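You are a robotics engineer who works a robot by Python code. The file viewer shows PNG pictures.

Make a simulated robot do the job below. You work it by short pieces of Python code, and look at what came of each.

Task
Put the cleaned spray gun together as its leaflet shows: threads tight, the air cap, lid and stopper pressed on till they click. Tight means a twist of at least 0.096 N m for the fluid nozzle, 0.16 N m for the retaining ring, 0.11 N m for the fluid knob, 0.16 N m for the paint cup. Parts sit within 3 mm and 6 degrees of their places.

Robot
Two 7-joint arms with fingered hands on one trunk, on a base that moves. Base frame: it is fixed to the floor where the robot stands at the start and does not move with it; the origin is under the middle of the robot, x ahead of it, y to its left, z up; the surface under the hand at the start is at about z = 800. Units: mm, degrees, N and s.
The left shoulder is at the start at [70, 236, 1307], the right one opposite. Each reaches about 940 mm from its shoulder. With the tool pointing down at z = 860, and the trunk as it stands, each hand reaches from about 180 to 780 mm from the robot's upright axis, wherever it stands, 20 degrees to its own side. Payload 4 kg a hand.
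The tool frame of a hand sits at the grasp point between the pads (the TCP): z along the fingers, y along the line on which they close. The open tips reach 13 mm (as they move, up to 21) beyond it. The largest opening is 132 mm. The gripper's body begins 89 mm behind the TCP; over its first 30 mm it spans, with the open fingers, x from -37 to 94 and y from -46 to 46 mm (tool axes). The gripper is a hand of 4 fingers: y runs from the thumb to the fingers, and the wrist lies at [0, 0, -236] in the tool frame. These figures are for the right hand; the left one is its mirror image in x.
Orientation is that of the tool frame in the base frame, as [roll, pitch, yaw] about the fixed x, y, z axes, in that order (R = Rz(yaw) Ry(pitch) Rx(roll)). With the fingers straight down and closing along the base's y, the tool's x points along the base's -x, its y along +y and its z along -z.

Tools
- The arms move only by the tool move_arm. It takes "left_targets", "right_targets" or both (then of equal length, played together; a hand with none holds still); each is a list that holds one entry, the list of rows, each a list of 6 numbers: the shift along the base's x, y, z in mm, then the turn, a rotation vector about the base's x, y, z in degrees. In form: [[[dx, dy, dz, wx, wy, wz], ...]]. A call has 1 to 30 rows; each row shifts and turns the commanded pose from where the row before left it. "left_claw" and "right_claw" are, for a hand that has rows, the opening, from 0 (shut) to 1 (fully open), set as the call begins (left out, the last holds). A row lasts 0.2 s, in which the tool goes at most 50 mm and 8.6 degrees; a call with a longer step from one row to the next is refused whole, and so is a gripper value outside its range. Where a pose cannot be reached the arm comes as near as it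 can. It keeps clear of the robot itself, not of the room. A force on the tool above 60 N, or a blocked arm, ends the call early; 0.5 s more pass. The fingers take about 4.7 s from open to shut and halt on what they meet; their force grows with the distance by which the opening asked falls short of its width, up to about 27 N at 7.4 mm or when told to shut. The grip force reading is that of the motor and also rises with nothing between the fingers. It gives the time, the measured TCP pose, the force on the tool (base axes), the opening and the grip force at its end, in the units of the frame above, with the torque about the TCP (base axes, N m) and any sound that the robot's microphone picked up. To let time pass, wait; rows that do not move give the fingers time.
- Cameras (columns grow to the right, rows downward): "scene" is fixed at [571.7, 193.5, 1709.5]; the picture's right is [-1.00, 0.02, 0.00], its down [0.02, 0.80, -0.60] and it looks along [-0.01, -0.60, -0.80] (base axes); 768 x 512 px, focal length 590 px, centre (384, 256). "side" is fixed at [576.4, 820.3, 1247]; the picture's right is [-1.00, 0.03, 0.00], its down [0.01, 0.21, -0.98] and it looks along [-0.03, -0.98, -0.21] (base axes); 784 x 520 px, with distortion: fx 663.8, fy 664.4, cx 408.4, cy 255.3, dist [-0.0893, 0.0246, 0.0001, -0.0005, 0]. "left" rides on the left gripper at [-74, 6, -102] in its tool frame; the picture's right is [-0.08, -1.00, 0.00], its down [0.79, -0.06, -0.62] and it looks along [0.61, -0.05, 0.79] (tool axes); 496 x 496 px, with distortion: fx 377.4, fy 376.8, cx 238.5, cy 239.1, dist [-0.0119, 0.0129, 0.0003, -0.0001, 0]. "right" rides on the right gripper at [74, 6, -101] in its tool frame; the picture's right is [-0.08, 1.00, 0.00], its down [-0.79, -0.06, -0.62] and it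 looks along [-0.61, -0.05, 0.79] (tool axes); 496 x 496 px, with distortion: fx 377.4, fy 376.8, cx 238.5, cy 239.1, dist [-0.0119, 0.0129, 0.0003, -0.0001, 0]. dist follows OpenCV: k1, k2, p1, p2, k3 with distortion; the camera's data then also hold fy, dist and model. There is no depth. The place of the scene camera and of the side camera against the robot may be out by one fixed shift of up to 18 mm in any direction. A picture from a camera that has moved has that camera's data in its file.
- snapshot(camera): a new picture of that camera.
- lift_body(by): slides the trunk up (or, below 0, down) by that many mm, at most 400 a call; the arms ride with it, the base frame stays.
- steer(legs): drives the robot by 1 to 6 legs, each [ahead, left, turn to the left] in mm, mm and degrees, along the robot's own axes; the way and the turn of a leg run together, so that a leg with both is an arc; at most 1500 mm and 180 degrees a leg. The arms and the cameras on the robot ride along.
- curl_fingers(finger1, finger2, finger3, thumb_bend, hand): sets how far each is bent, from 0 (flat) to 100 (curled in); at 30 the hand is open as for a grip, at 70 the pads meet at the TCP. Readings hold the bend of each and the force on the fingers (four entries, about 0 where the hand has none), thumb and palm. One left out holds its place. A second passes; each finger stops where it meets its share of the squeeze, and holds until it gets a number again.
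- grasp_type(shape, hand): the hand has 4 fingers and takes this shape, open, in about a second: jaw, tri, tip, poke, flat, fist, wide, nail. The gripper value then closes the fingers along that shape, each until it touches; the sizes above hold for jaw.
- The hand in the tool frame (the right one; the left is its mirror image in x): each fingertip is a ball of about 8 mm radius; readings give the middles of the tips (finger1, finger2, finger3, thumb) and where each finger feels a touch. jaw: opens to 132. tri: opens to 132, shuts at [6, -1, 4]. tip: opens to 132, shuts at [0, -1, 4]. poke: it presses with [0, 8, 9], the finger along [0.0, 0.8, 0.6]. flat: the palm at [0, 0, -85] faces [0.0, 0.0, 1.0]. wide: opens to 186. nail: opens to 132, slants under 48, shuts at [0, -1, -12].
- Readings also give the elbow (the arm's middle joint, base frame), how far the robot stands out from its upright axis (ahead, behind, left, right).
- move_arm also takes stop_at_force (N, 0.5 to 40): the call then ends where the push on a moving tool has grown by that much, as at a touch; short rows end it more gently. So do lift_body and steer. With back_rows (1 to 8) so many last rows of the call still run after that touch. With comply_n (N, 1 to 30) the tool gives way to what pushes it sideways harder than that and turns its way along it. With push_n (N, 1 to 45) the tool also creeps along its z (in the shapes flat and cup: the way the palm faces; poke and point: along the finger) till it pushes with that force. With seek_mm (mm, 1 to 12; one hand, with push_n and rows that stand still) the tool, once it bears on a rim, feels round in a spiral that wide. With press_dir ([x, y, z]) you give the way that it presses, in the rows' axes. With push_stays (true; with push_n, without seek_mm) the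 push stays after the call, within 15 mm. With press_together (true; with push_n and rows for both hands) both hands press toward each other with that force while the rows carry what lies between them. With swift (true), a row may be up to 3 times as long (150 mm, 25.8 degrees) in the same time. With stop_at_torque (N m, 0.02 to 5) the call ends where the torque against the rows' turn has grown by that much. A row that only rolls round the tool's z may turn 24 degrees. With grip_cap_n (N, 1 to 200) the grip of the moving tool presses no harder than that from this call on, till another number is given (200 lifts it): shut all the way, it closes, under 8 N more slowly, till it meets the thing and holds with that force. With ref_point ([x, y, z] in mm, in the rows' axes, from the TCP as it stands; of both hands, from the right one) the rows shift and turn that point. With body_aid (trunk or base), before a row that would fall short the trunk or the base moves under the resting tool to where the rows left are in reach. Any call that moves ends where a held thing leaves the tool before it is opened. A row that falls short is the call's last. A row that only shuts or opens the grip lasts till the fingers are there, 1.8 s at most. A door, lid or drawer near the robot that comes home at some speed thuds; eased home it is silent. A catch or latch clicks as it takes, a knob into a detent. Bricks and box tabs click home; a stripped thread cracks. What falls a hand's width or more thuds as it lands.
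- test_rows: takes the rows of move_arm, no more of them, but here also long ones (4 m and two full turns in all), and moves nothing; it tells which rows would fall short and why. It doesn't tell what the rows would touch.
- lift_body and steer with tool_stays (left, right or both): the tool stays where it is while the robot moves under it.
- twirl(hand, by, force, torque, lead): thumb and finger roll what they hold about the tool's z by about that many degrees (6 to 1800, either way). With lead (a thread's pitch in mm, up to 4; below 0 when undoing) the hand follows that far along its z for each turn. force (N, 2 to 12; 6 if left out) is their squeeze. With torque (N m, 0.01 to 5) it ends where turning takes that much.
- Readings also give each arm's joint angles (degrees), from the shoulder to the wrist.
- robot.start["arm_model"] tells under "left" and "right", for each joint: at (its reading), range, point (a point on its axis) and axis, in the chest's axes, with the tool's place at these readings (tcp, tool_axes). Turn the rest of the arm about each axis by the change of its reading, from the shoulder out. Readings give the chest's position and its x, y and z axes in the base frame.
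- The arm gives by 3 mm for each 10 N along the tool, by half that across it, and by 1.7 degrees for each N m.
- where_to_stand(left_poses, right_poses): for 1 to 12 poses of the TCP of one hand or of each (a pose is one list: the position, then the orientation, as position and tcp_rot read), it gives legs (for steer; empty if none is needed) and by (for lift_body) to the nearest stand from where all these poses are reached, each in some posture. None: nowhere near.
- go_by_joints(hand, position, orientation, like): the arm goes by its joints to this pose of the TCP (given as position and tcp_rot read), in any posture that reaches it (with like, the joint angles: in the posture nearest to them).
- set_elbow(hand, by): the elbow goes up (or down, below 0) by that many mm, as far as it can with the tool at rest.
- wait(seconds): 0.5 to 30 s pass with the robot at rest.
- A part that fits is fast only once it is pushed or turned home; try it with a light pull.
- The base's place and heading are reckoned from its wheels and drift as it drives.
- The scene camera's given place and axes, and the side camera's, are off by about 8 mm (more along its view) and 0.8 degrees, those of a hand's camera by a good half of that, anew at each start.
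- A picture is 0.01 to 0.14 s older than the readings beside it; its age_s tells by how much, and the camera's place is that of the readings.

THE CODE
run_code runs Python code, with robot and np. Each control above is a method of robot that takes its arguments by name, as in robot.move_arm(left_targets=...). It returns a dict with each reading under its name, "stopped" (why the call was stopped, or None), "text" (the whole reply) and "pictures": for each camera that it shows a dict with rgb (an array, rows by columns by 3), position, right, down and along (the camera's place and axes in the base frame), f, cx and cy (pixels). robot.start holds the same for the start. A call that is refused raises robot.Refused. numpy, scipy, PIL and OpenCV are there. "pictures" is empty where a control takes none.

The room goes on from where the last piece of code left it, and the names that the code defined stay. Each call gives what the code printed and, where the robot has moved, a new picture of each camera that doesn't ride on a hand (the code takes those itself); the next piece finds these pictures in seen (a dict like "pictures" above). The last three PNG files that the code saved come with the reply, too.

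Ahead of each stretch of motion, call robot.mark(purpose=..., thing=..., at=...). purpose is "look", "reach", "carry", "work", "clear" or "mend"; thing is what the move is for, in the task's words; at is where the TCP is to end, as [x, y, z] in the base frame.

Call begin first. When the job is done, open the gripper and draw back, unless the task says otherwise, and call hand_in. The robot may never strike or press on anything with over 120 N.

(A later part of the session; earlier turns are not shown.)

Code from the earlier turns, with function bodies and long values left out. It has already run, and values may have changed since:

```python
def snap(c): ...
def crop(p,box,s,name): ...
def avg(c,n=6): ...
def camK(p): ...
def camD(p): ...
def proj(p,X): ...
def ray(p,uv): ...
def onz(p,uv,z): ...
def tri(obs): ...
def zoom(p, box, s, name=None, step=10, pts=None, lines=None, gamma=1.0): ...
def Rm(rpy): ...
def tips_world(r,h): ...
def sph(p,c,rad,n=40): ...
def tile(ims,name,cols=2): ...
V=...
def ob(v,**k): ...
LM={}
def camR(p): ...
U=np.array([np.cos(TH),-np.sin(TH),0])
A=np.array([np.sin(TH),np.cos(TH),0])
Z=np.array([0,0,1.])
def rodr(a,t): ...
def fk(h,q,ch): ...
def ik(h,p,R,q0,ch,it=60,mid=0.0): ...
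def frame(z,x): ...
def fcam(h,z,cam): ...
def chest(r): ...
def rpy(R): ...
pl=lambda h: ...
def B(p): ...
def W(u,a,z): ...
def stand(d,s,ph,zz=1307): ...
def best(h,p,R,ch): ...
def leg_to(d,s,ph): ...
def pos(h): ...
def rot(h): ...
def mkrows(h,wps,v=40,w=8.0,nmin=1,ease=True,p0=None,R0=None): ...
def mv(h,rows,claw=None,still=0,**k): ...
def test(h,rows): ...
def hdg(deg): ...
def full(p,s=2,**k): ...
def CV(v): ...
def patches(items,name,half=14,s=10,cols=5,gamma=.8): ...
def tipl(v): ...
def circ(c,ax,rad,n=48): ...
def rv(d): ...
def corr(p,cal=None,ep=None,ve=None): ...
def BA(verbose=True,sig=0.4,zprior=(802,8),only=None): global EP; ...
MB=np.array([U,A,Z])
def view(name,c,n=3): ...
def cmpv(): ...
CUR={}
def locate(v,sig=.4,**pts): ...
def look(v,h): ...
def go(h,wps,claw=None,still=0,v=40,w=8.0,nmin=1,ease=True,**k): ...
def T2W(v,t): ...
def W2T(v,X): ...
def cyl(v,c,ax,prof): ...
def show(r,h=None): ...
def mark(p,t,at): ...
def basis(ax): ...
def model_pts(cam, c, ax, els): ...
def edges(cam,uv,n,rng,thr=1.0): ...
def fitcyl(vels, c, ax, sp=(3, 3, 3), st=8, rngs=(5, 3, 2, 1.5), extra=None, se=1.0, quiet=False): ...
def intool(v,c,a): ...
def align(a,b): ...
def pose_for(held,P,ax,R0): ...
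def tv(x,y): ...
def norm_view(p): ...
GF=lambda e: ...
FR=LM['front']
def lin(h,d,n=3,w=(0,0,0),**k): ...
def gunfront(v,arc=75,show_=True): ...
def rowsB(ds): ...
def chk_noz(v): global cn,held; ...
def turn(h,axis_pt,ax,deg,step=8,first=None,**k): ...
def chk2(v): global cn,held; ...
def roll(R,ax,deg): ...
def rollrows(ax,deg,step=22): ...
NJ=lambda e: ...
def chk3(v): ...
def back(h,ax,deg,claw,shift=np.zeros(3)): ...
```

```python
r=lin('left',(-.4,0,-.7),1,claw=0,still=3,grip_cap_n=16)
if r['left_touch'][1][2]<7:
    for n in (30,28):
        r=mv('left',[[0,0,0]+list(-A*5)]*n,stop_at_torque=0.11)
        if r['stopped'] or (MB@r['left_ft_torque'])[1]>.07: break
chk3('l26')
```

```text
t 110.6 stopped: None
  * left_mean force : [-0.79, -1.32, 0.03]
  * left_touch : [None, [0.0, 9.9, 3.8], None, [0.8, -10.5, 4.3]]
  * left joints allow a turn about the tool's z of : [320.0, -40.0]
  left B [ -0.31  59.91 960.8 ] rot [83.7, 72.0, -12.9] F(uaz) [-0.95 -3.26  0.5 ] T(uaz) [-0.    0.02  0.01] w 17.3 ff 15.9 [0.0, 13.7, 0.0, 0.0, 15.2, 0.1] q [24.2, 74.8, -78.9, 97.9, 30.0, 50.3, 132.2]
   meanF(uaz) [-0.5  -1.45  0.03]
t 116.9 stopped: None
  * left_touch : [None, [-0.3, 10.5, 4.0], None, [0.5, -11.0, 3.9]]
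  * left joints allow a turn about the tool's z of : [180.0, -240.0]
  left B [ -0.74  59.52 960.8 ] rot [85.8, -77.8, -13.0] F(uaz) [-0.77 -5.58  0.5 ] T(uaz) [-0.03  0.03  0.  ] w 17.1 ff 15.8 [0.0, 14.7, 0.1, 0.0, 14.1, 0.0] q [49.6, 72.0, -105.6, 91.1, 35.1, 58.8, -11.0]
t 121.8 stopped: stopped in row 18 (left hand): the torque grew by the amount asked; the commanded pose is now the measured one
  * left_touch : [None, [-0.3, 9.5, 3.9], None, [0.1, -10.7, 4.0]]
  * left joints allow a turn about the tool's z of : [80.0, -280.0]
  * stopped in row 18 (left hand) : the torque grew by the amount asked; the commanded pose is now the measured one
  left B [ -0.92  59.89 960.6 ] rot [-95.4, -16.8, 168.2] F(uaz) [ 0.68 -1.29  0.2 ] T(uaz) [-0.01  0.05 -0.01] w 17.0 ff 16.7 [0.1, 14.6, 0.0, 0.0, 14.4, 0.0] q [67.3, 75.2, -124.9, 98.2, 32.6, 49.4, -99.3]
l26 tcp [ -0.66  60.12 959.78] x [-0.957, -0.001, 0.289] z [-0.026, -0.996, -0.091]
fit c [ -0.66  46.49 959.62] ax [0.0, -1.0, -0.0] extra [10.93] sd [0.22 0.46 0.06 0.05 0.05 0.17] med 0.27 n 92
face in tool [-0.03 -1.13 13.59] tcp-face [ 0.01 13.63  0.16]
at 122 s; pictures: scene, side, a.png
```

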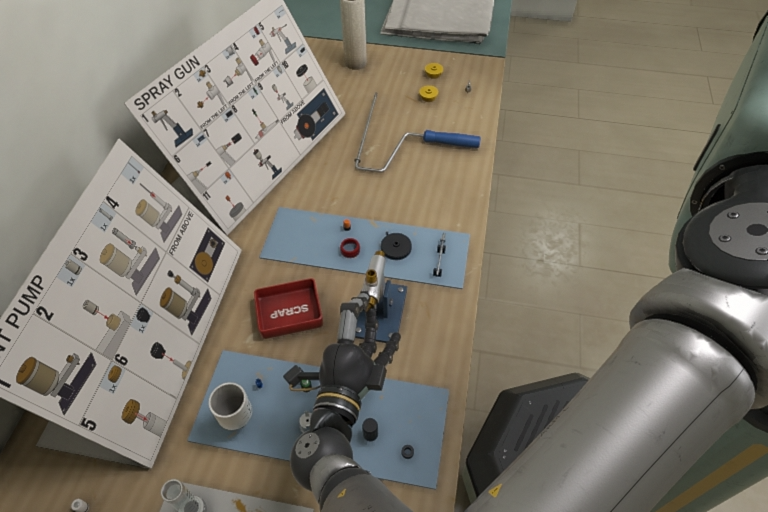

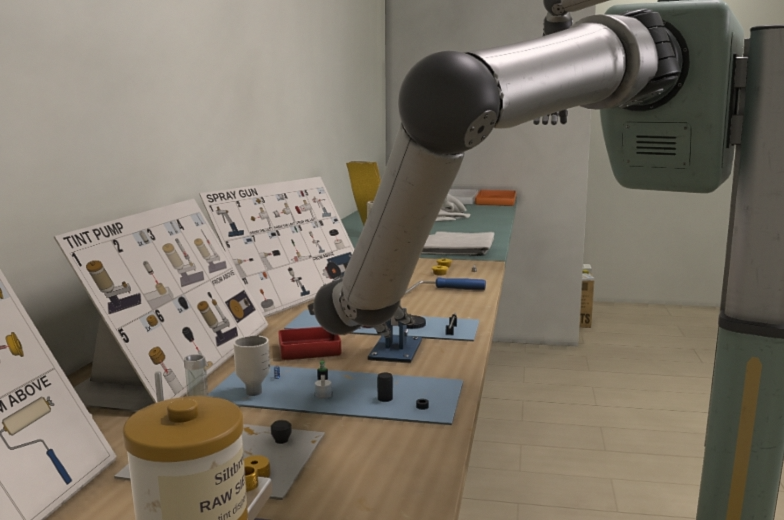

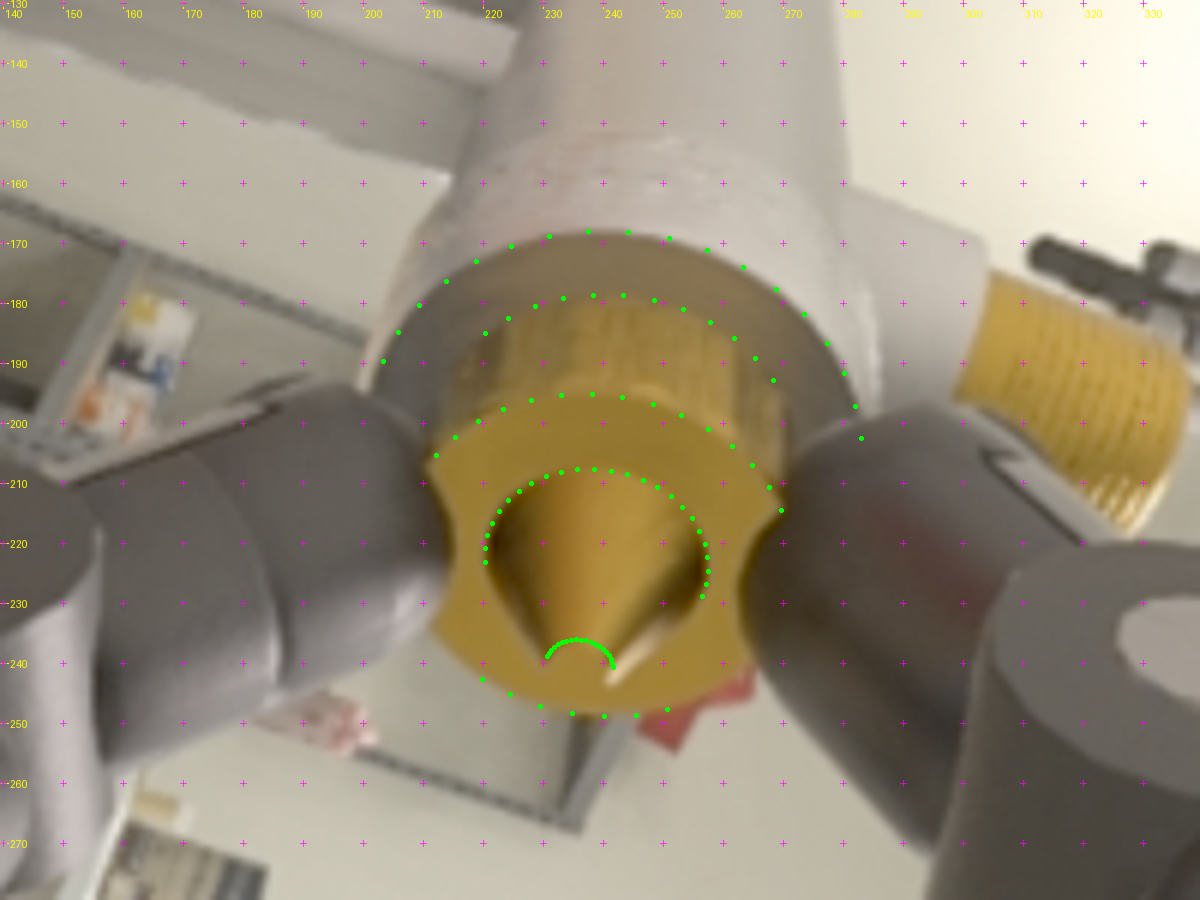

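```python
CUR.clear()
r=mv('left',[[0,0,0]+list(-A*1)]*10,stop_at_torque=0.11)
ct=LM['cap_top']
h1=tri([(CV('l3'),(242.1,293.7)),(CV('l4'),(185.4,400.8)),(CV('sc0'),(306.5,411)),(CV('sd0'),(322.4,375.2))]);h2=tri([(CV('l3'),(265,288.2)),(CV('l4'),(217.7,396.3)),(CV('sc0'),(307.2,425))])
print(h1,h2);d=MB@(h2[0]-h1[0]);print(d,np.degrees(np.arctan2(d[0],d[1])))
for v,a,b in (('l3',(242.1,293.7),(265,288.2)),('l4',(185.4,400.8),(217.7,396.3)),('sc0',(306.5,411),(307.2,425))):
    d=MB@(onz(CV(v),b,831)-onz(CV(v),a,831));print(v,d,np.degrees(np.arctan2(d[0],d[1])))
```

```text
t 125.4 stopped: None
  * left_touch : [None, [0.3, 10.0, 4.0], None, [-0.4, -11.1, 4.2]]
  * left joints allow a turn about the tool's z of : [70.0, -290.0]
  left B [ -1.07  59.65 960.6 ] rot [-95.1, -6.7, 168.3] F(uaz) [-0.45  0.21 -1.6 ] T(uaz) [0.03 0.19 0.03] w 17.0 ff 15.9 [0.1, 16.0, 0.0, 0.0, 15.0, 0.0] q [64.9, 75.9, -122.0, 99.1, 31.7, 48.3, -110.3]
(array([ 689.36, -161.58,  831.41]), [[-0.2, -0.2], [-0.3, -0.1], [-0.2, 0.3], [0.0, -0.2]]) (array([ 686.69, -139.9 ,  831.64]), [[0.1, -0.2], [0.2, -0.0], [-0.0, -0.2]])
[-7.06 20.67  0.22] -18.865885726482414
l3 [-6.85 20.47  0.  ] -18.506720869230204
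l4 [-6.81 20.42  0.  ] -18.44167177491256
sc0 [-7.02 21.42  0.  ] -18.1486212705011
at 125 s; pictures: scene, side
```

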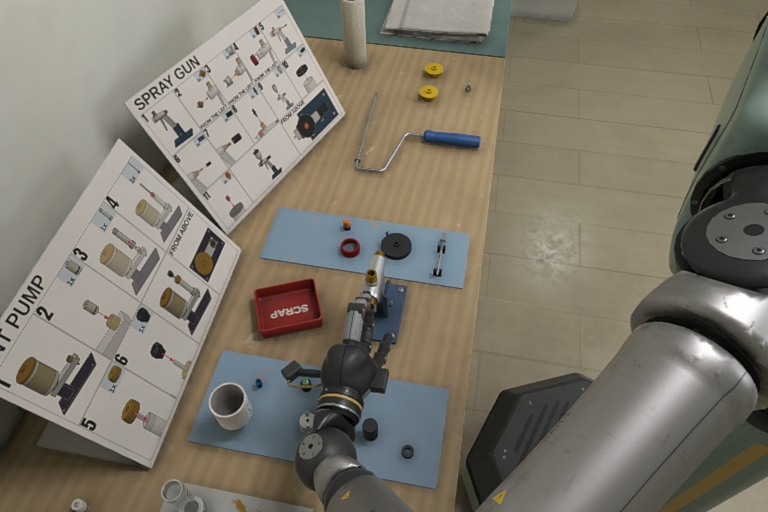

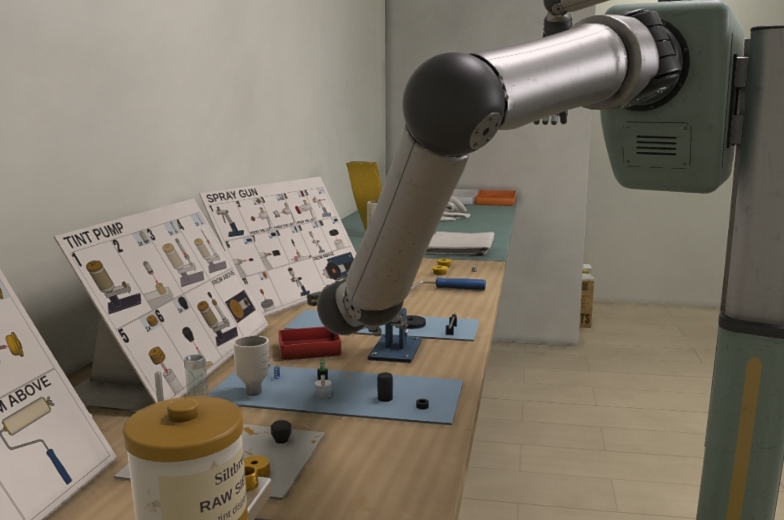

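```python
def pf(pitch,rl,h='left'):
    z=(-A if h=='left' else A)*np.cos(np.radians(pitch))-Z*np.sin(np.radians(pitch)); return roll(fcam(h,z,-U),z,rl)
RC=fcam('left',-Z,hdg(145))
mark('clear','fluid nozzle',FR+A*45)
rows=[[0]*6]+mkrows('left',[(FR+A*45,roll(rot('left'),-A,-10))],v=15)
r=mv('left',rows,claw=42/132)
mark('reach','air cap',ct)
r=go('left',[(W(25,140,955),pf(40,100)),(ct+Z*42,RC)])
look('l27','left')
CE=[('c',0,12.8,100,260),('c',0,2.7,0,352),('c',19.8,15,-70,70),('s',2,14,13,1),('s',2,14,13,-1)]
c,a,e,pp=fitcyl({'l27':CE},ct,-Z,st=.05,sp=(1,1,.7));intool('l27',c,a)
zoom(V['l27'],(130,80,360,270),6,'a.png',pts=pp['l27'],gamma=.7)
```

```text
t 127.9 stopped: None
  * left joints allow a turn about the tool's z of : [80.0, -280.0]
  left B [ -0.28  92.41 959.7 ] rot [-95.6, -16.5, 168.4] F(uaz) [0.61 0.03 0.5 ] T(uaz) [ 0.03 -0.   -0.01] w 42.5 ff 0.1 [0.0, 0.0, 0.1, 0.0, 0.0, 0.1] q [62.9, 78.3, -120.2, 96.3, 31.9, 53.7, -99.5]
t 132.6 stopped: None
  * left joints allow a turn about the tool's z of : [200.0, -150.0]
  left B [ 69.38 198.17 866.  ] rot [-179.6, -0.1, -46.9] F(uaz) [ 0.02 -0.1  -0.2 ] T(uaz) [0.03 0.02 0.04] w 42.5 ff 0.0 [0.0, 0.0, 0.0, 0.0, 0.0, 0.0] q [85.2, 64.4, -107.1, 100.2, -69.2, -6.3, 20.1]
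l27 tcp [ 70.12 198.36 865.65] x [0.818, -0.575, 0.001] z [0.005, 0.005, -1.0]
fit c [ 71.91 196.17 819.92] ax [-0.0, 0.0, -1.0] extra [] sd [0.15 0.1  0.35 0.05 0.05] med 0.48 n 86
  in tool [ 2.66  1.08 45.73] tilt x,y deg [-0.09  0.39]
at 133 s; pictures: scene, side, a.png
```

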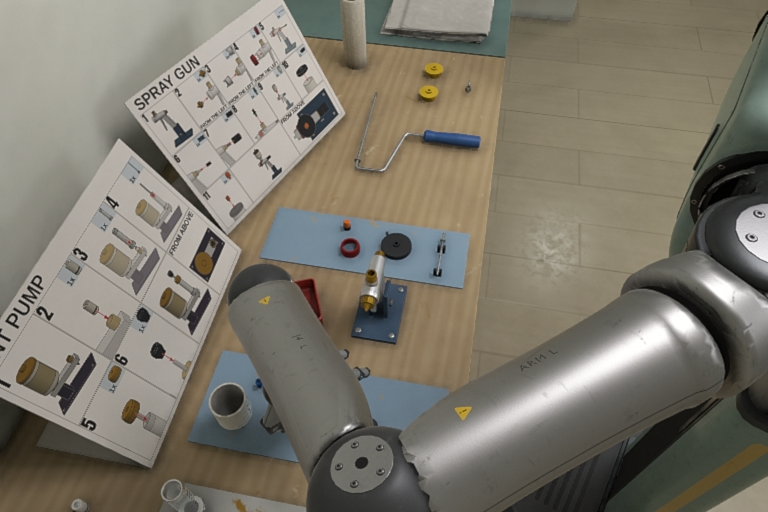

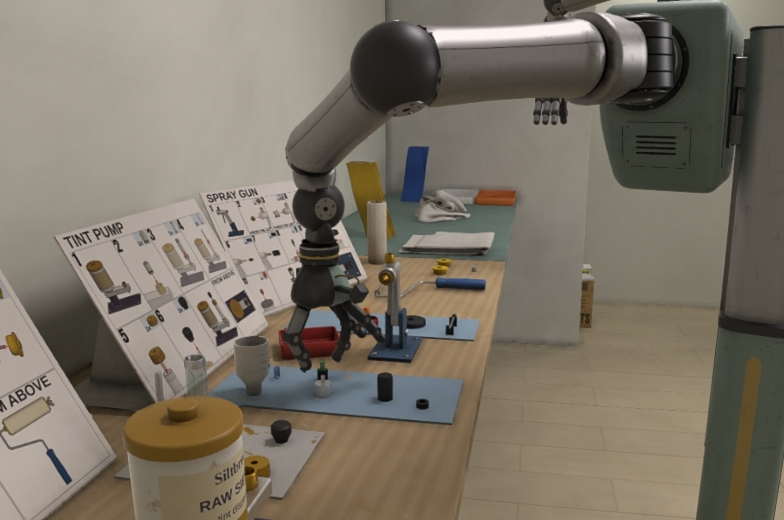

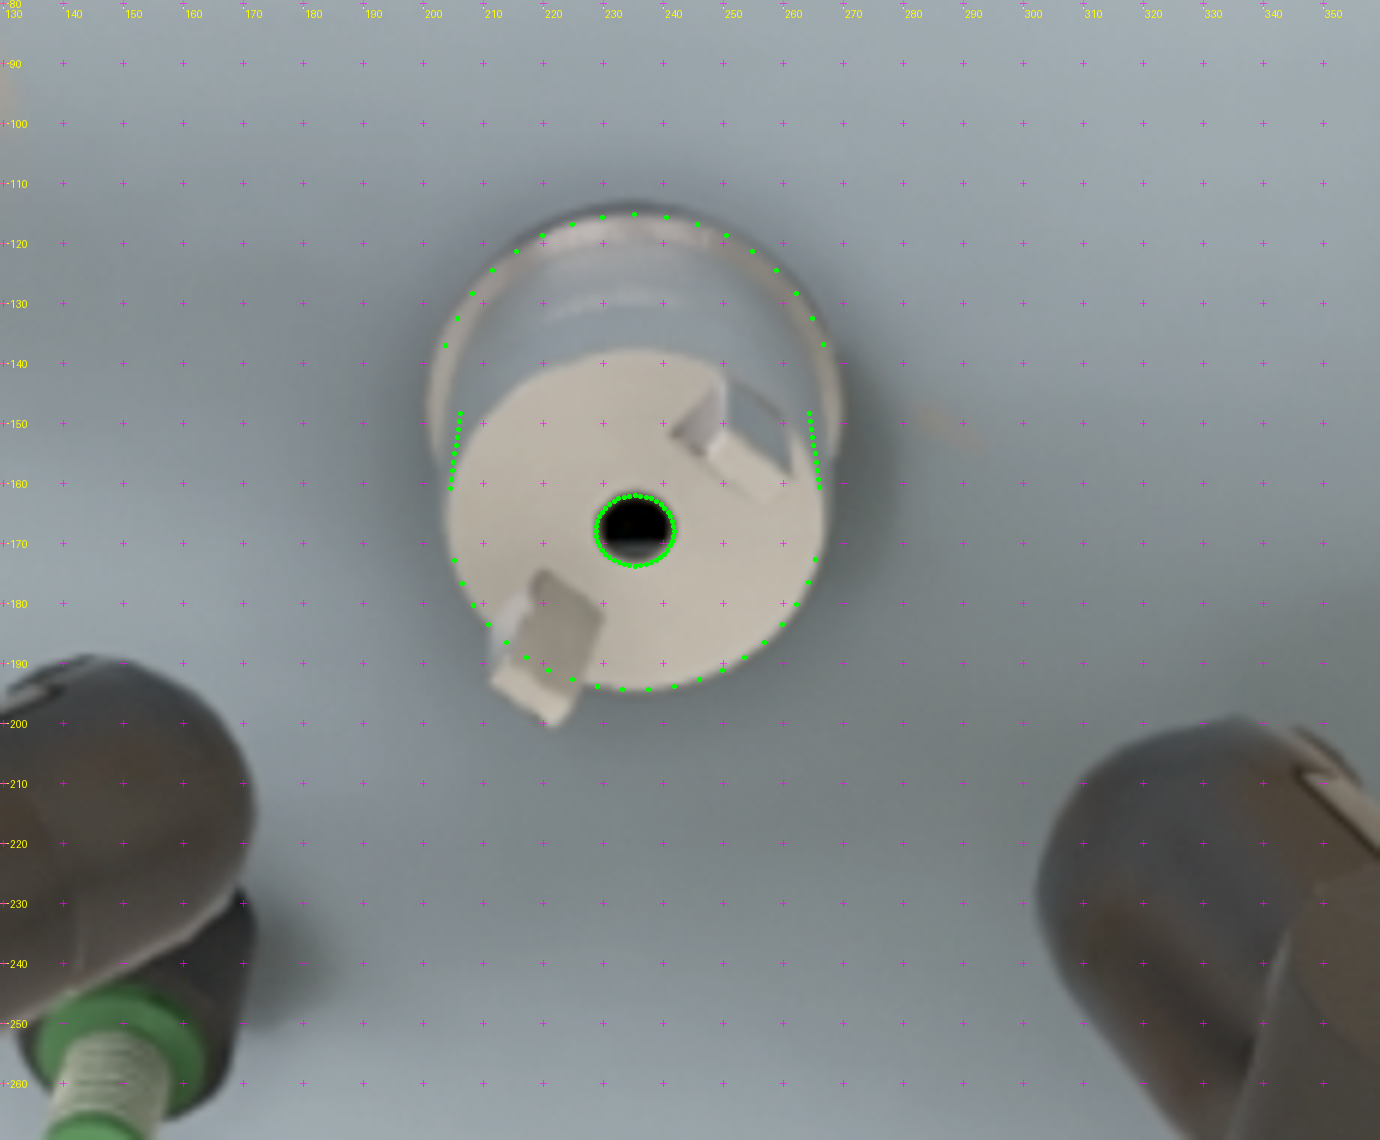

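```python
locate('l27',cap_top=(235.4,167.9),fil_top=(144.3,273))  if False else locate('l27',cap_top=(235.4,167.9))
CEx=lambda e:[('c',0,e[0],100,260),('c',0,e[1],0,352),('c',e[2],e[3],-70,70),('s',2,14,e[0],1),('s',2,14,e[0],-1),('c',0,e[0],-70,20)]
c,a,e,pp=fitcyl({'l27':CEx},ct,-Z,st=.05,sp=(1,1,.01),extra=[12.6,2.6,18,14.8])
d=MB@(onz(CV('l27'),(254.3,157),831.5)-onz(CV('l27'),(217.9,195),831.5));print(d,np.degrees(np.arctan2(d[0],d[1])))
ec=e.copy()
r=go('left',[(ct-Z*1.0,RC)],claw=36/132,v=15)
look('l28','left')
CE=CEx(ec)
c,a,e,pp=fitcyl({'l28':CE},ct,-Z,st=.05,sp=(1,1,.4));intool('l28',c,a)
zoom(V['l28'],(130,130,360,300),6,'a.png',pts=pp['l28'],gamma=.7)
```

```text
res {'cap_top': [-0.0, -0.1]} ve [-0.63  0.32 -0.35] [ 0.    0.01 -0.  ]
l27 tcp [ 69.49 198.68 865.3 ] x [0.818, -0.575, 0.001] z [0.005, 0.005, -1.0]
fit c [ 69.45 197.56 823.37] ax [0.0, -0.0, -1.0] extra [12.58  2.31 17.59 15.02] sd [0.03 0.03 0.01 0.05 0.05 0.04 0.03 0.52 0.15] med 0.21 n 97
[-6.95 20.54  0.  ] -18.68491135507251
t 133.8 stopped: None
  * left joints allow a turn about the tool's z of : [200.0, -160.0]
  left B [ 69.52 196.05 823.1 ] rot [179.5, -0.1, -46.9] F(uaz) [ 0.12 -0.08  0.5 ] T(uaz) [-0.01  0.01  0.02] w 36.3 ff 0.1 [0.1, 0.1, 0.1, 0.0, 0.0, 0.0] q [80.1, 61.9, -107.9, 95.4, -63.6, -6.7, 17.6]
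l28 tcp [ 69.99 195.61 823.19] x [0.818, -0.575, 0.0] z [-0.004, -0.007, -1.0]
fit c [ 68.9  196.95 824.1 ] ax [0.0, -0.0, -1.0] extra [] sd [0.1  0.07 0.17 0.06 0.05] med 0.46 n 100
  in tool [-1.66 -0.46 -0.92] tilt x,y deg [-0.   -0.48]
at 134 s; pictures: scene, side, a.png
```

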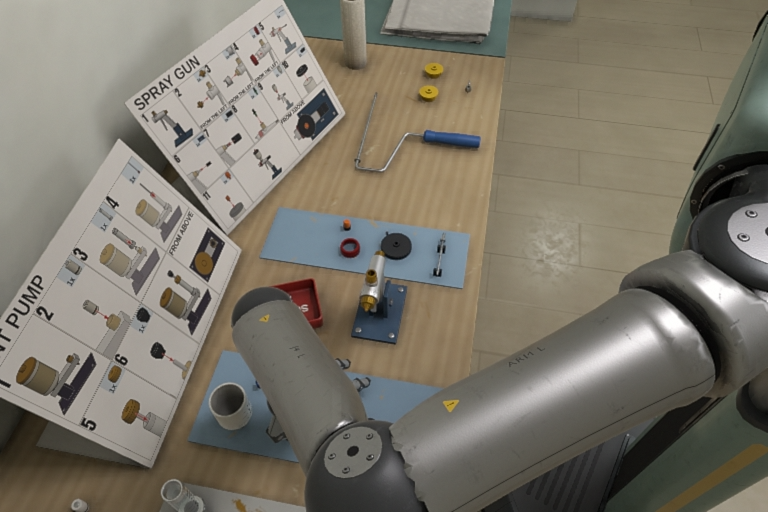

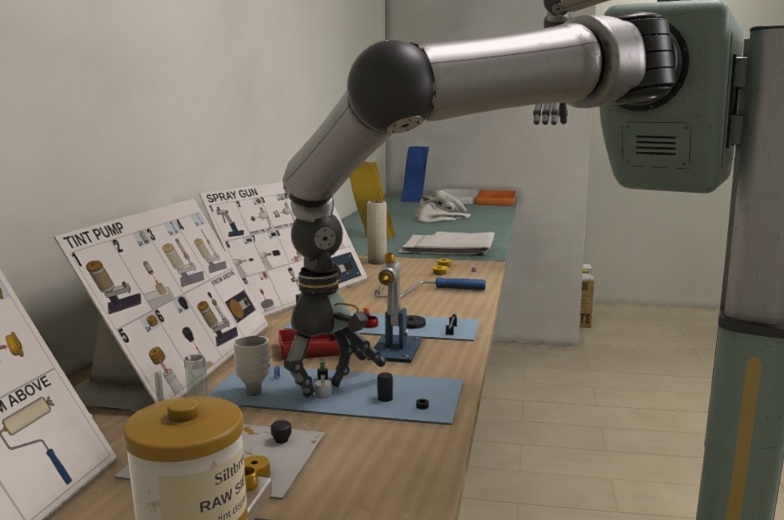

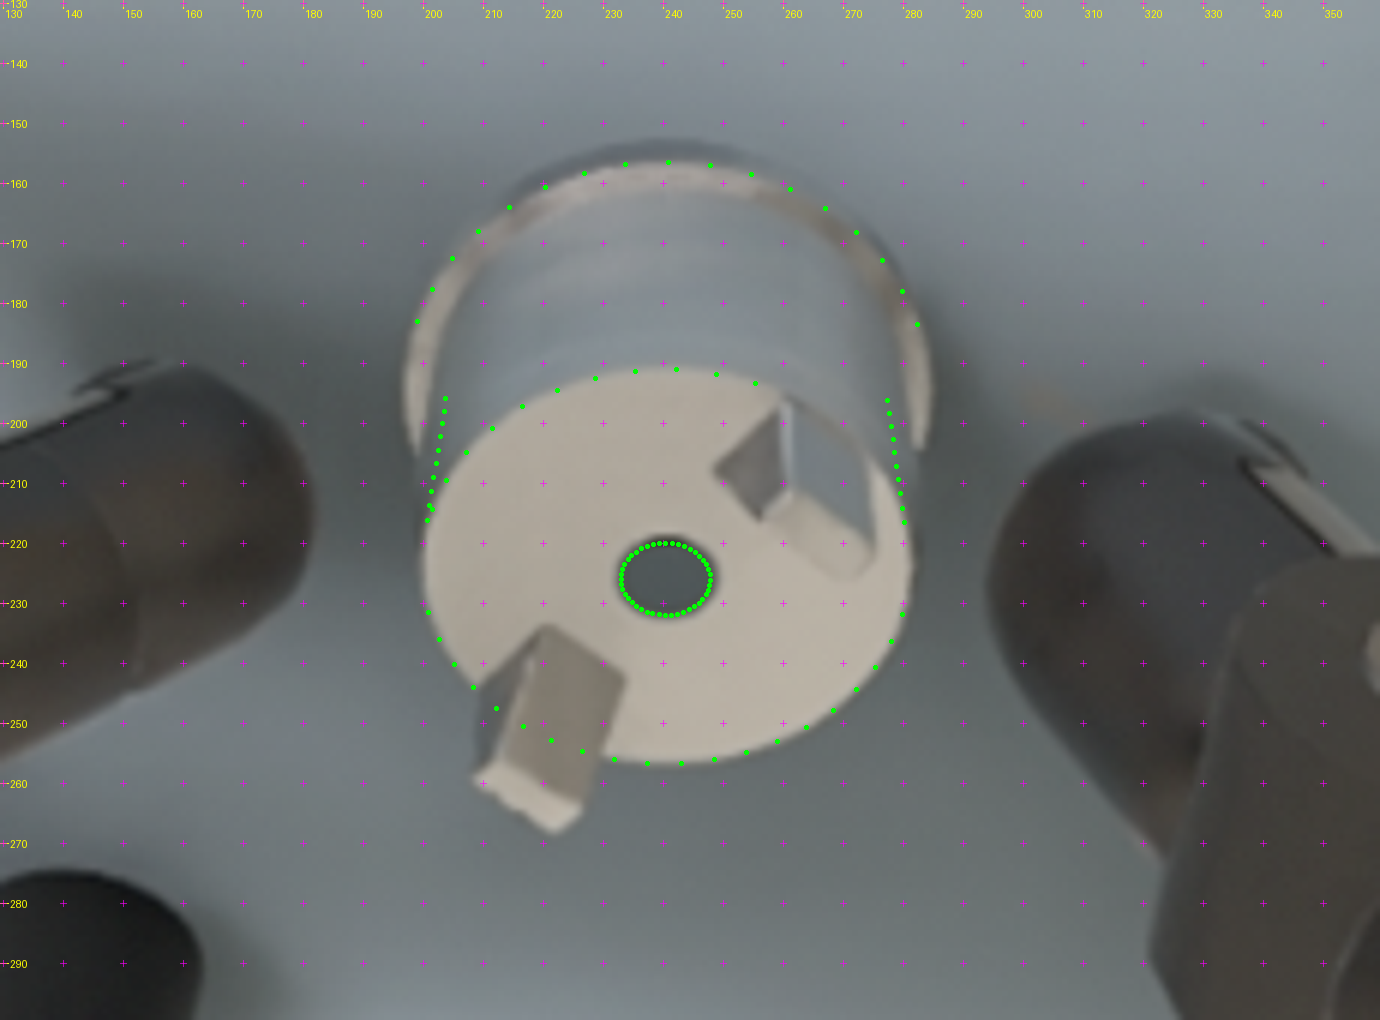

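```python
def tshift(h,t): return MB@(rot(h)@np.array(t,float))
r=lin('left',tshift('left',(-1.25,-.5,.3)),1,claw=0,still=3,grip_cap_n=14)
look('l29','left')
CE=CEx([12.65,2.5,17.6,15.0])
c,a,e,pp=fitcyl({'l29':CE},ct,-Z,st=3,sp=(1,1,.4));held=intool('l29',c,a)
zoom(V['l29'],(130,130,360,300),6,'a.png',pts=pp['l29'],gamma=.7)
```

```text
t 135.1 stopped: None
  * left_mean force : [-0.02, 0.13, -0.14]
  * left_touch : [None, [0.6, 13.4, 5.0], None, [0.6, -12.7, 3.6]]
  * left joints allow a turn about the tool's z of : [200.0, -160.0]
  left B [ 69.46 198.29 821.9 ] rot [179.6, -0.2, -46.9] F(uaz) [ 0.14 -0.18  0.5 ] T(uaz) [ 0.   -0.02 -0.02] w 21.7 ff 13.9 [0.1, 11.3, 0.1, 0.0, 11.2, 0.0] q [80.0, 62.2, -107.9, 95.5, -63.4, -6.8, 17.5]
   meanF(uaz) [-0.05  0.12 -0.14]
l29 tcp [ 69.88 198.41 821.85] x [0.819, -0.574, 0.003] z [-0.002, -0.008, -1.0]
fit c [ 69.8  198.57 823.25] ax [0.007, -0.009, -1.0] extra [] sd [0.1  0.08 0.17 0.23 0.42] med 0.27 n 97
  in tool [-0.15 -0.08 -1.41] tilt x,y deg [ 0.46 -0.21]
at 135 s; pictures: scene, side, a.png
```

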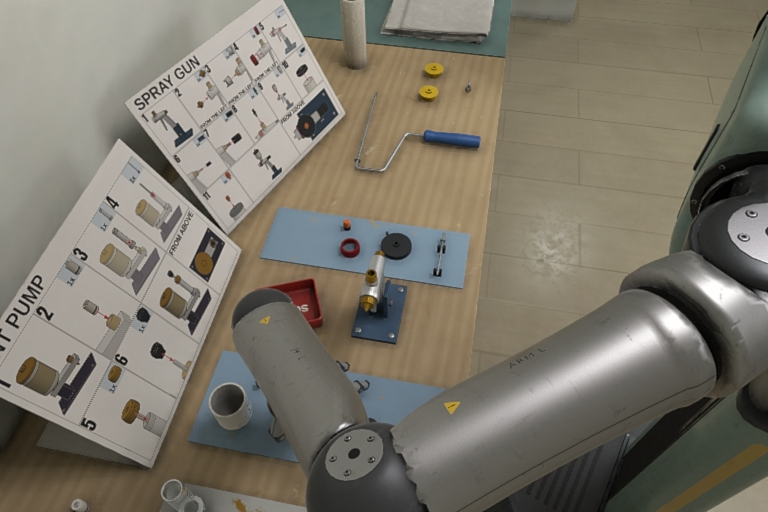

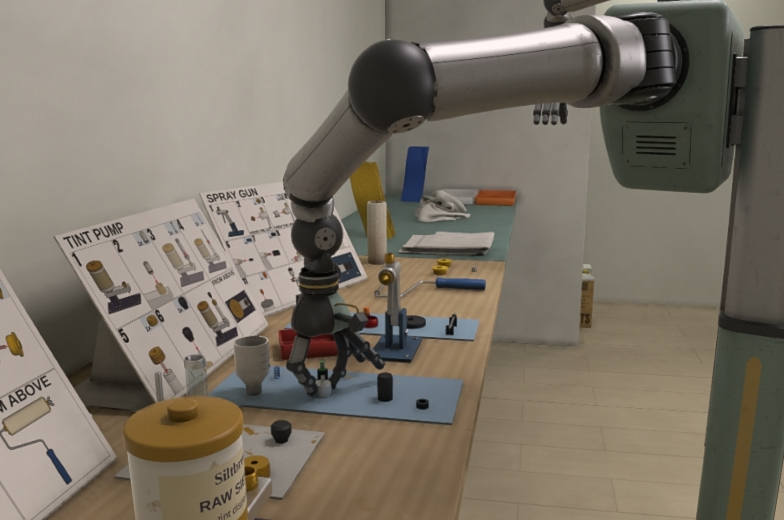

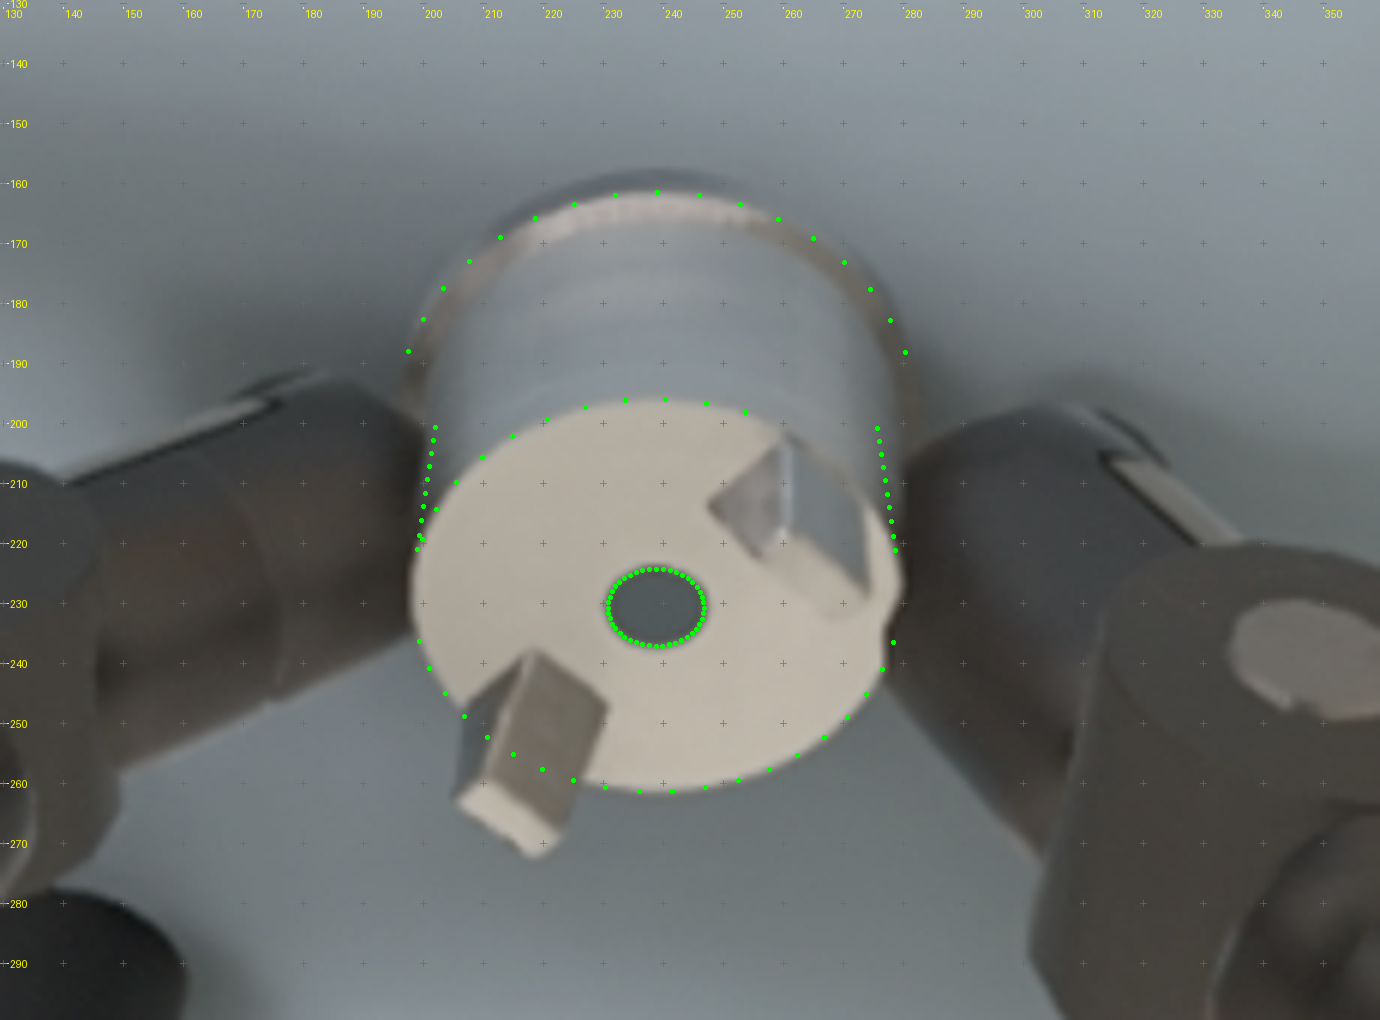

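```python
def onplane(v,uv,c,n): o,d=ray(CV(v),uv); return o+d*((c-o)@n)/(d@n)
hd_=(onplane('l29',(247,213.7),c,a)-onplane('l29',(218.5,237.5),c,a))@CV('l29')['Rt'];ang=np.degrees(np.arctan(hd_[0]/hd_[1]));print(hd_,ang)
RI=pf(0,ang);print(MB@(RI@hd_))
mark('carry','air cap',FR+A*19)
p0=CUR['left'][0]
r=go('left',[(p0+Z*35,None),(W(45,175,915),pf(55,42)),pose_for(held,FR+A*50,-A,RI)],v=30,w=7.5)
look('l30','left')
NG=[('c',0,14.1,-75,75),('c',-10.9,10.5,-50,50),('c',-.4,10.5,-50,50)]
def chkcap(v,ng=NG,guess=None):
    global held,cc,ca
    g,_,_,pg=fitcyl({v:ng},FR,-A,st=.05,sp=(.7,.7,.7),rngs=(6,4,3,2,1.5),quiet=True);locate(v,front=proj(CV(v),g)[0])
    cc,ca,e,pp=fitcyl({v:CE},T2W(v,held[0]),CV(v)['Rt']@held[1],st=3,sp=(1,1,1));held=intool(v,cc,ca);print('top rel',MB@(cc-FR),'bottom rel',MB@(cc+20*ca-FR))
    zoom(V[v],(130,100,360,300),6,'a.png',pts=np.vstack([pp[v],pg[v]]),lines=[proj(CV(v),[cc-Z*14+U*k,cc+Z*14+U*k]) for k in (-2.8,2.8)],gamma=.7)
chkcap('l30')
```

```text
[-9.71 -8.17  0.05] 49.932512136632106
[  0.    -0.05 -12.69]
t 138.6 stopped: None
  * left_touch : [None, [0.3, 13.4, 4.9], None, [0.7, -13.3, 3.2]]
  * left joints allow a turn about the tool's z of : [200.0, -160.0]
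  left B [ -1.29  95.27 960.9 ] rot [90.6, -50.0, -12.6] F(uaz) [0.29 0.06 0.2 ] T(uaz) [-0.01 -0.    0.  ] w 21.5 ff 13.8 [0.0, 12.8, 0.0, 0.0, 13.0, 0.0] q [52.3, 75.8, -113.0, 92.5, 42.5, 55.9, 19.7]
l30 tcp [ -1.13  95.08 960.56] x [0.643, -0.009, 0.766] z [-0.006, -1.0, -0.007]
res {'front': [0.1, -0.0]} ve [ 0.75  0.02 -0.74] [0.01 0.   0.01]
l30 tcp [ -0.39  95.1  959.83] x [0.643, -0.009, 0.766] z [-0.006, -1.0, -0.007]
fit c [ -1.15  97.41 959.53] ax [0.03, -0.996, -0.08] extra [] sd [0.15 0.29 0.16 0.48 0.53] med 0.42 n 85
  in tool [-0.74  0.4  -2.31] tilt x,y deg [-1.86 -4.24]
top rel [-0.86 50.44 -0.24] bottom rel [-0.26 30.52 -1.84]
at 139 s; pictures: scene, side, a.png
```

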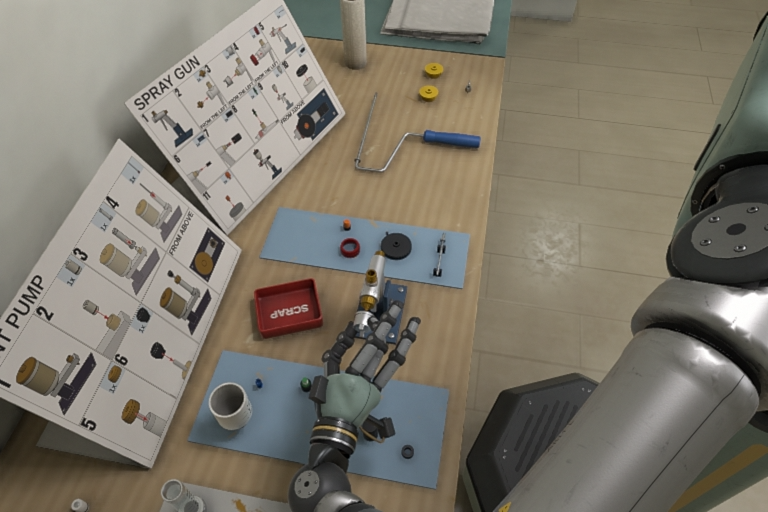

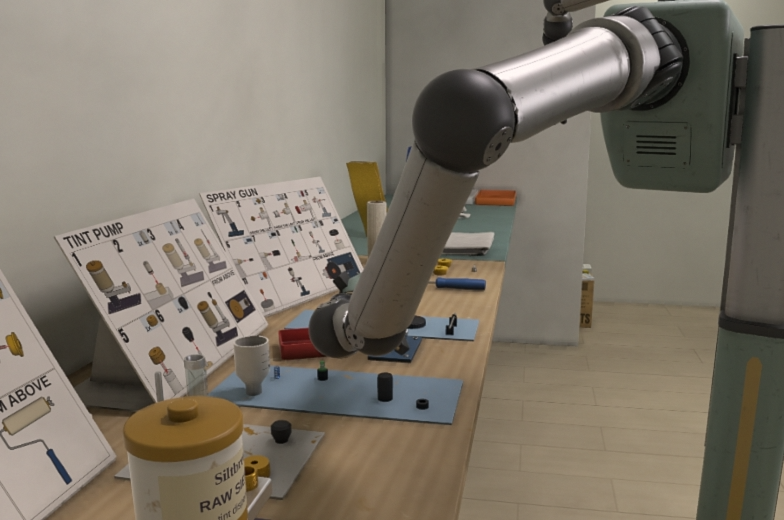

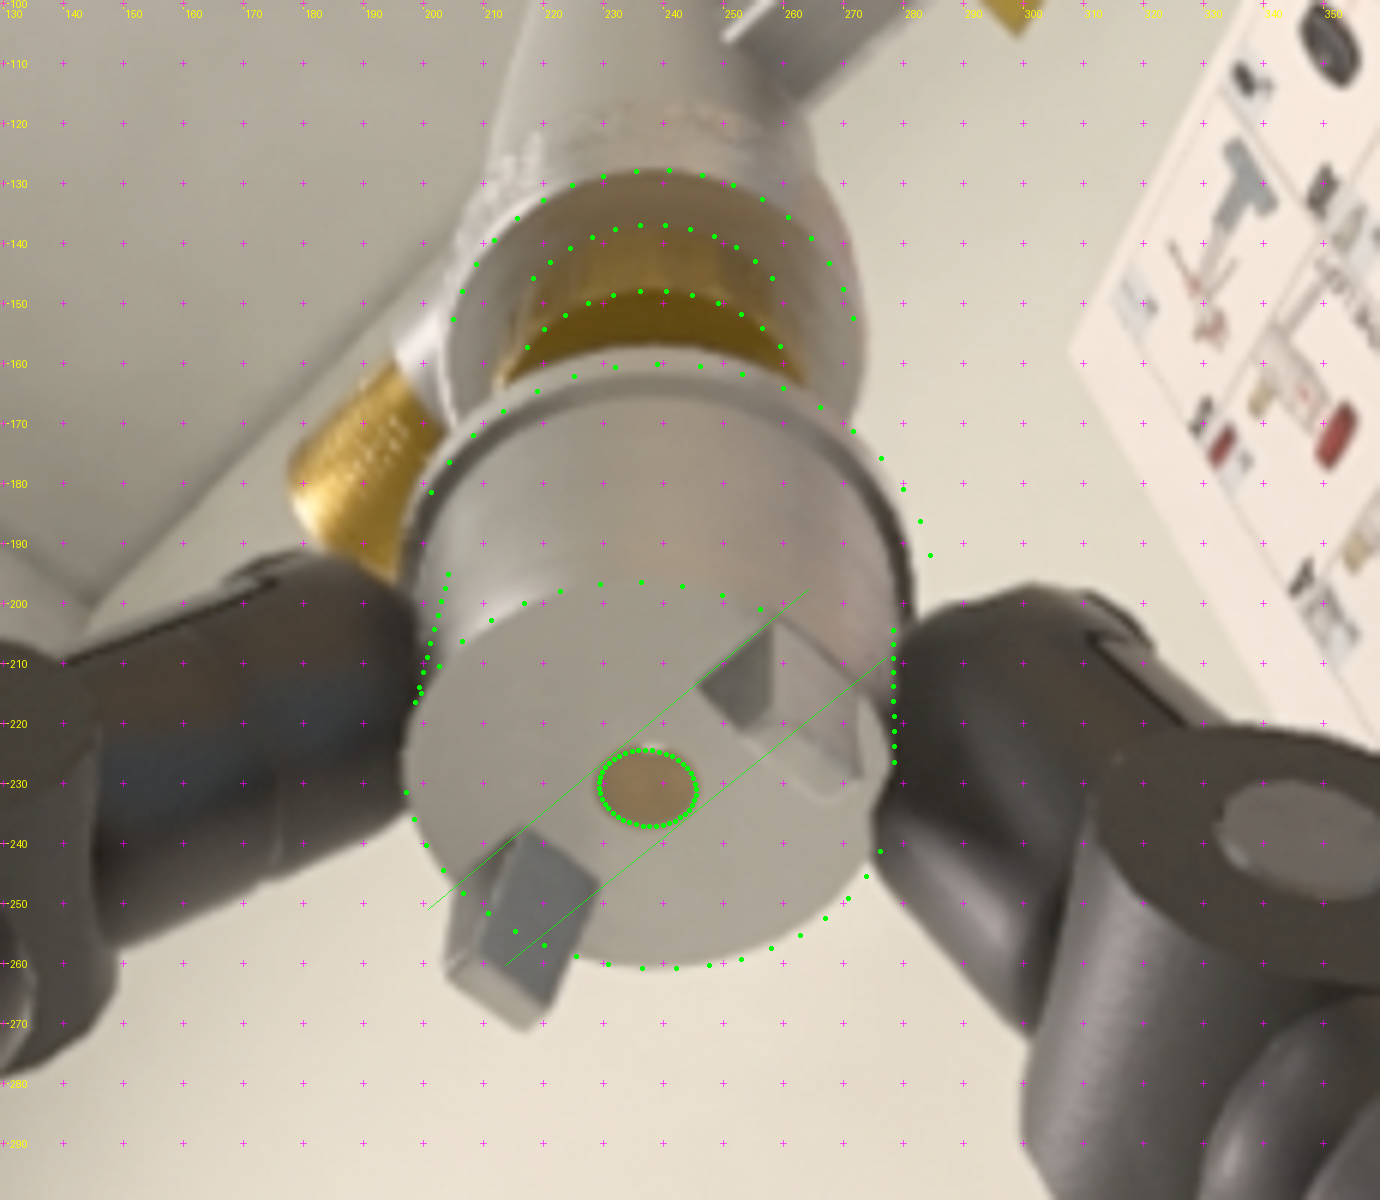

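```python
held=(np.array([-.15,.3,-1.4]),tv(.3,-.2))
CE=[('c',0,12.65,110,250),('c',0,2.5,0,352),('c',19.9,15,-70,70),('c',17.6,15,-50,50),('c',17.6,13.1,-60,60),('c',0,12.65,-70,20)]
def chkcap(v,ng=NG):
    global held,cc,ca
    g,_,_,pg=fitcyl({v:ng},FR,-A,st=.05,sp=(.7,.7,.7),rngs=(4,3,2,1.5),quiet=True);locate(v,front=proj(CV(v),g)[0])
    cc,ca,e,pp=fitcyl({v:CE[:2]},T2W(v,held[0]),CV(v)['Rt']@held[1],st=.1,sp=(1,1,1),rngs=(6,4,2),quiet=True)
    cc,ca,e,pp=fitcyl({v:CE},cc,ca,st=2,sp=(1,1,1),rngs=(2,1.5,1.5));held=intool(v,cc,ca);print('top rel',MB@(cc-FR),'bottom rel',MB@(cc+20*ca-FR))
    zoom(V[v],(130,100,360,300),6,'a.png',pts=np.vstack([pp[v],pg[v]]),lines=[proj(CV(v),[cc-Z*14+U*k,cc+Z*14+U*k]) for k in (-2.8,2.8)],gamma=.7)
chkcap('l30')
d=MB@(cc+15*ca-FR)
if np.abs(d[[0,2]]).max()<1:
    CUR.clear()
    r=mv('left',rowsB([(-d[0]/4,-4,-d[2]/4)]*4+[(0,-1.5,0)]*11),stop_at_force=4)
    GB=[('s',2,11,14.7,1),('s',2,11,14.7,-1),('s',40,80,12.5,1),('s',40,80,12.5,-1)]
    look('l31','left');chkcap('l31',GB[:2])
```

```text
res {'front': [0.1, -0.0]} ve [ 0.75  0.02 -0.74] [0.01 0.   0.01]
l30 tcp [ -0.38  95.1  959.82] x [0.643, -0.009, 0.766] z [-0.006, -1.0, -0.007]
fit c [ -0.96  96.93 959.79] ax [-0.009, -0.999, -0.038] extra [] sd [0.1  0.19 0.12 0.3  0.39] med 0.35 n 99
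  in tool [-0.41  0.42 -1.83] tilt x,y deg [-1.44 -0.98]
top rel [-0.67 49.96  0.02] bottom rel [-0.84 29.98 -0.73]
t 142.0 stopped: stopped in row 15 (left hand): the force on the tool changed by as much as was asked; the commanded pose now lies on the row's line, as far along as the tool got
  * left_touch : [None, [-0.2, 13.7, 4.9], None, [0.7, -13.2, 4.0]]
  * left joints allow a turn about the tool's z of : [200.0, -160.0]
  * stopped in row 15 (left hand) : the force on the tool changed by as much as was asked; the commanded pose now lies on the row's line, as far along as the tool got
  left B [ -1.8   66.55 960.2 ] rot [90.6, -49.9, -12.6] F(uaz) [ 0.89  1.62 -0.4 ] T(uaz) [-0.04  0.01 -0.05] w 21.5 ff 14.0 [0.0, 12.8, 0.1, 0.0, 13.7, 0.0] q [53.6, 74.2, -112.9, 95.0, 38.9, 52.4, 17.0]
l31 tcp [ -1.57  66.84 960.95] x [0.643, -0.008, 0.765] z [-0.005, -1.0, -0.007]
res {'front': [0.1, 0.0]} ve [ 0.99  0.2  -0.44] [ 0. -0.  0.]
l31 tcp [ -0.58  67.04 960.51] x [0.643, -0.008, 0.765] z [-0.004, -1.0, -0.007]
fit c [ -1.14  69.16 960.23] ax [-0.005, -1.0, -0.009] extra [] sd [0.1  0.19 0.11 0.35 0.39] med 0.22 n 94
  in tool [-0.59  0.25 -2.11] tilt x,y deg [-0.12 -0.05]
top rel [-0.85 22.19  0.46] bottom rel [-0.95  2.19  0.28]
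at 142 s; pictures: scene, side, a.png
```

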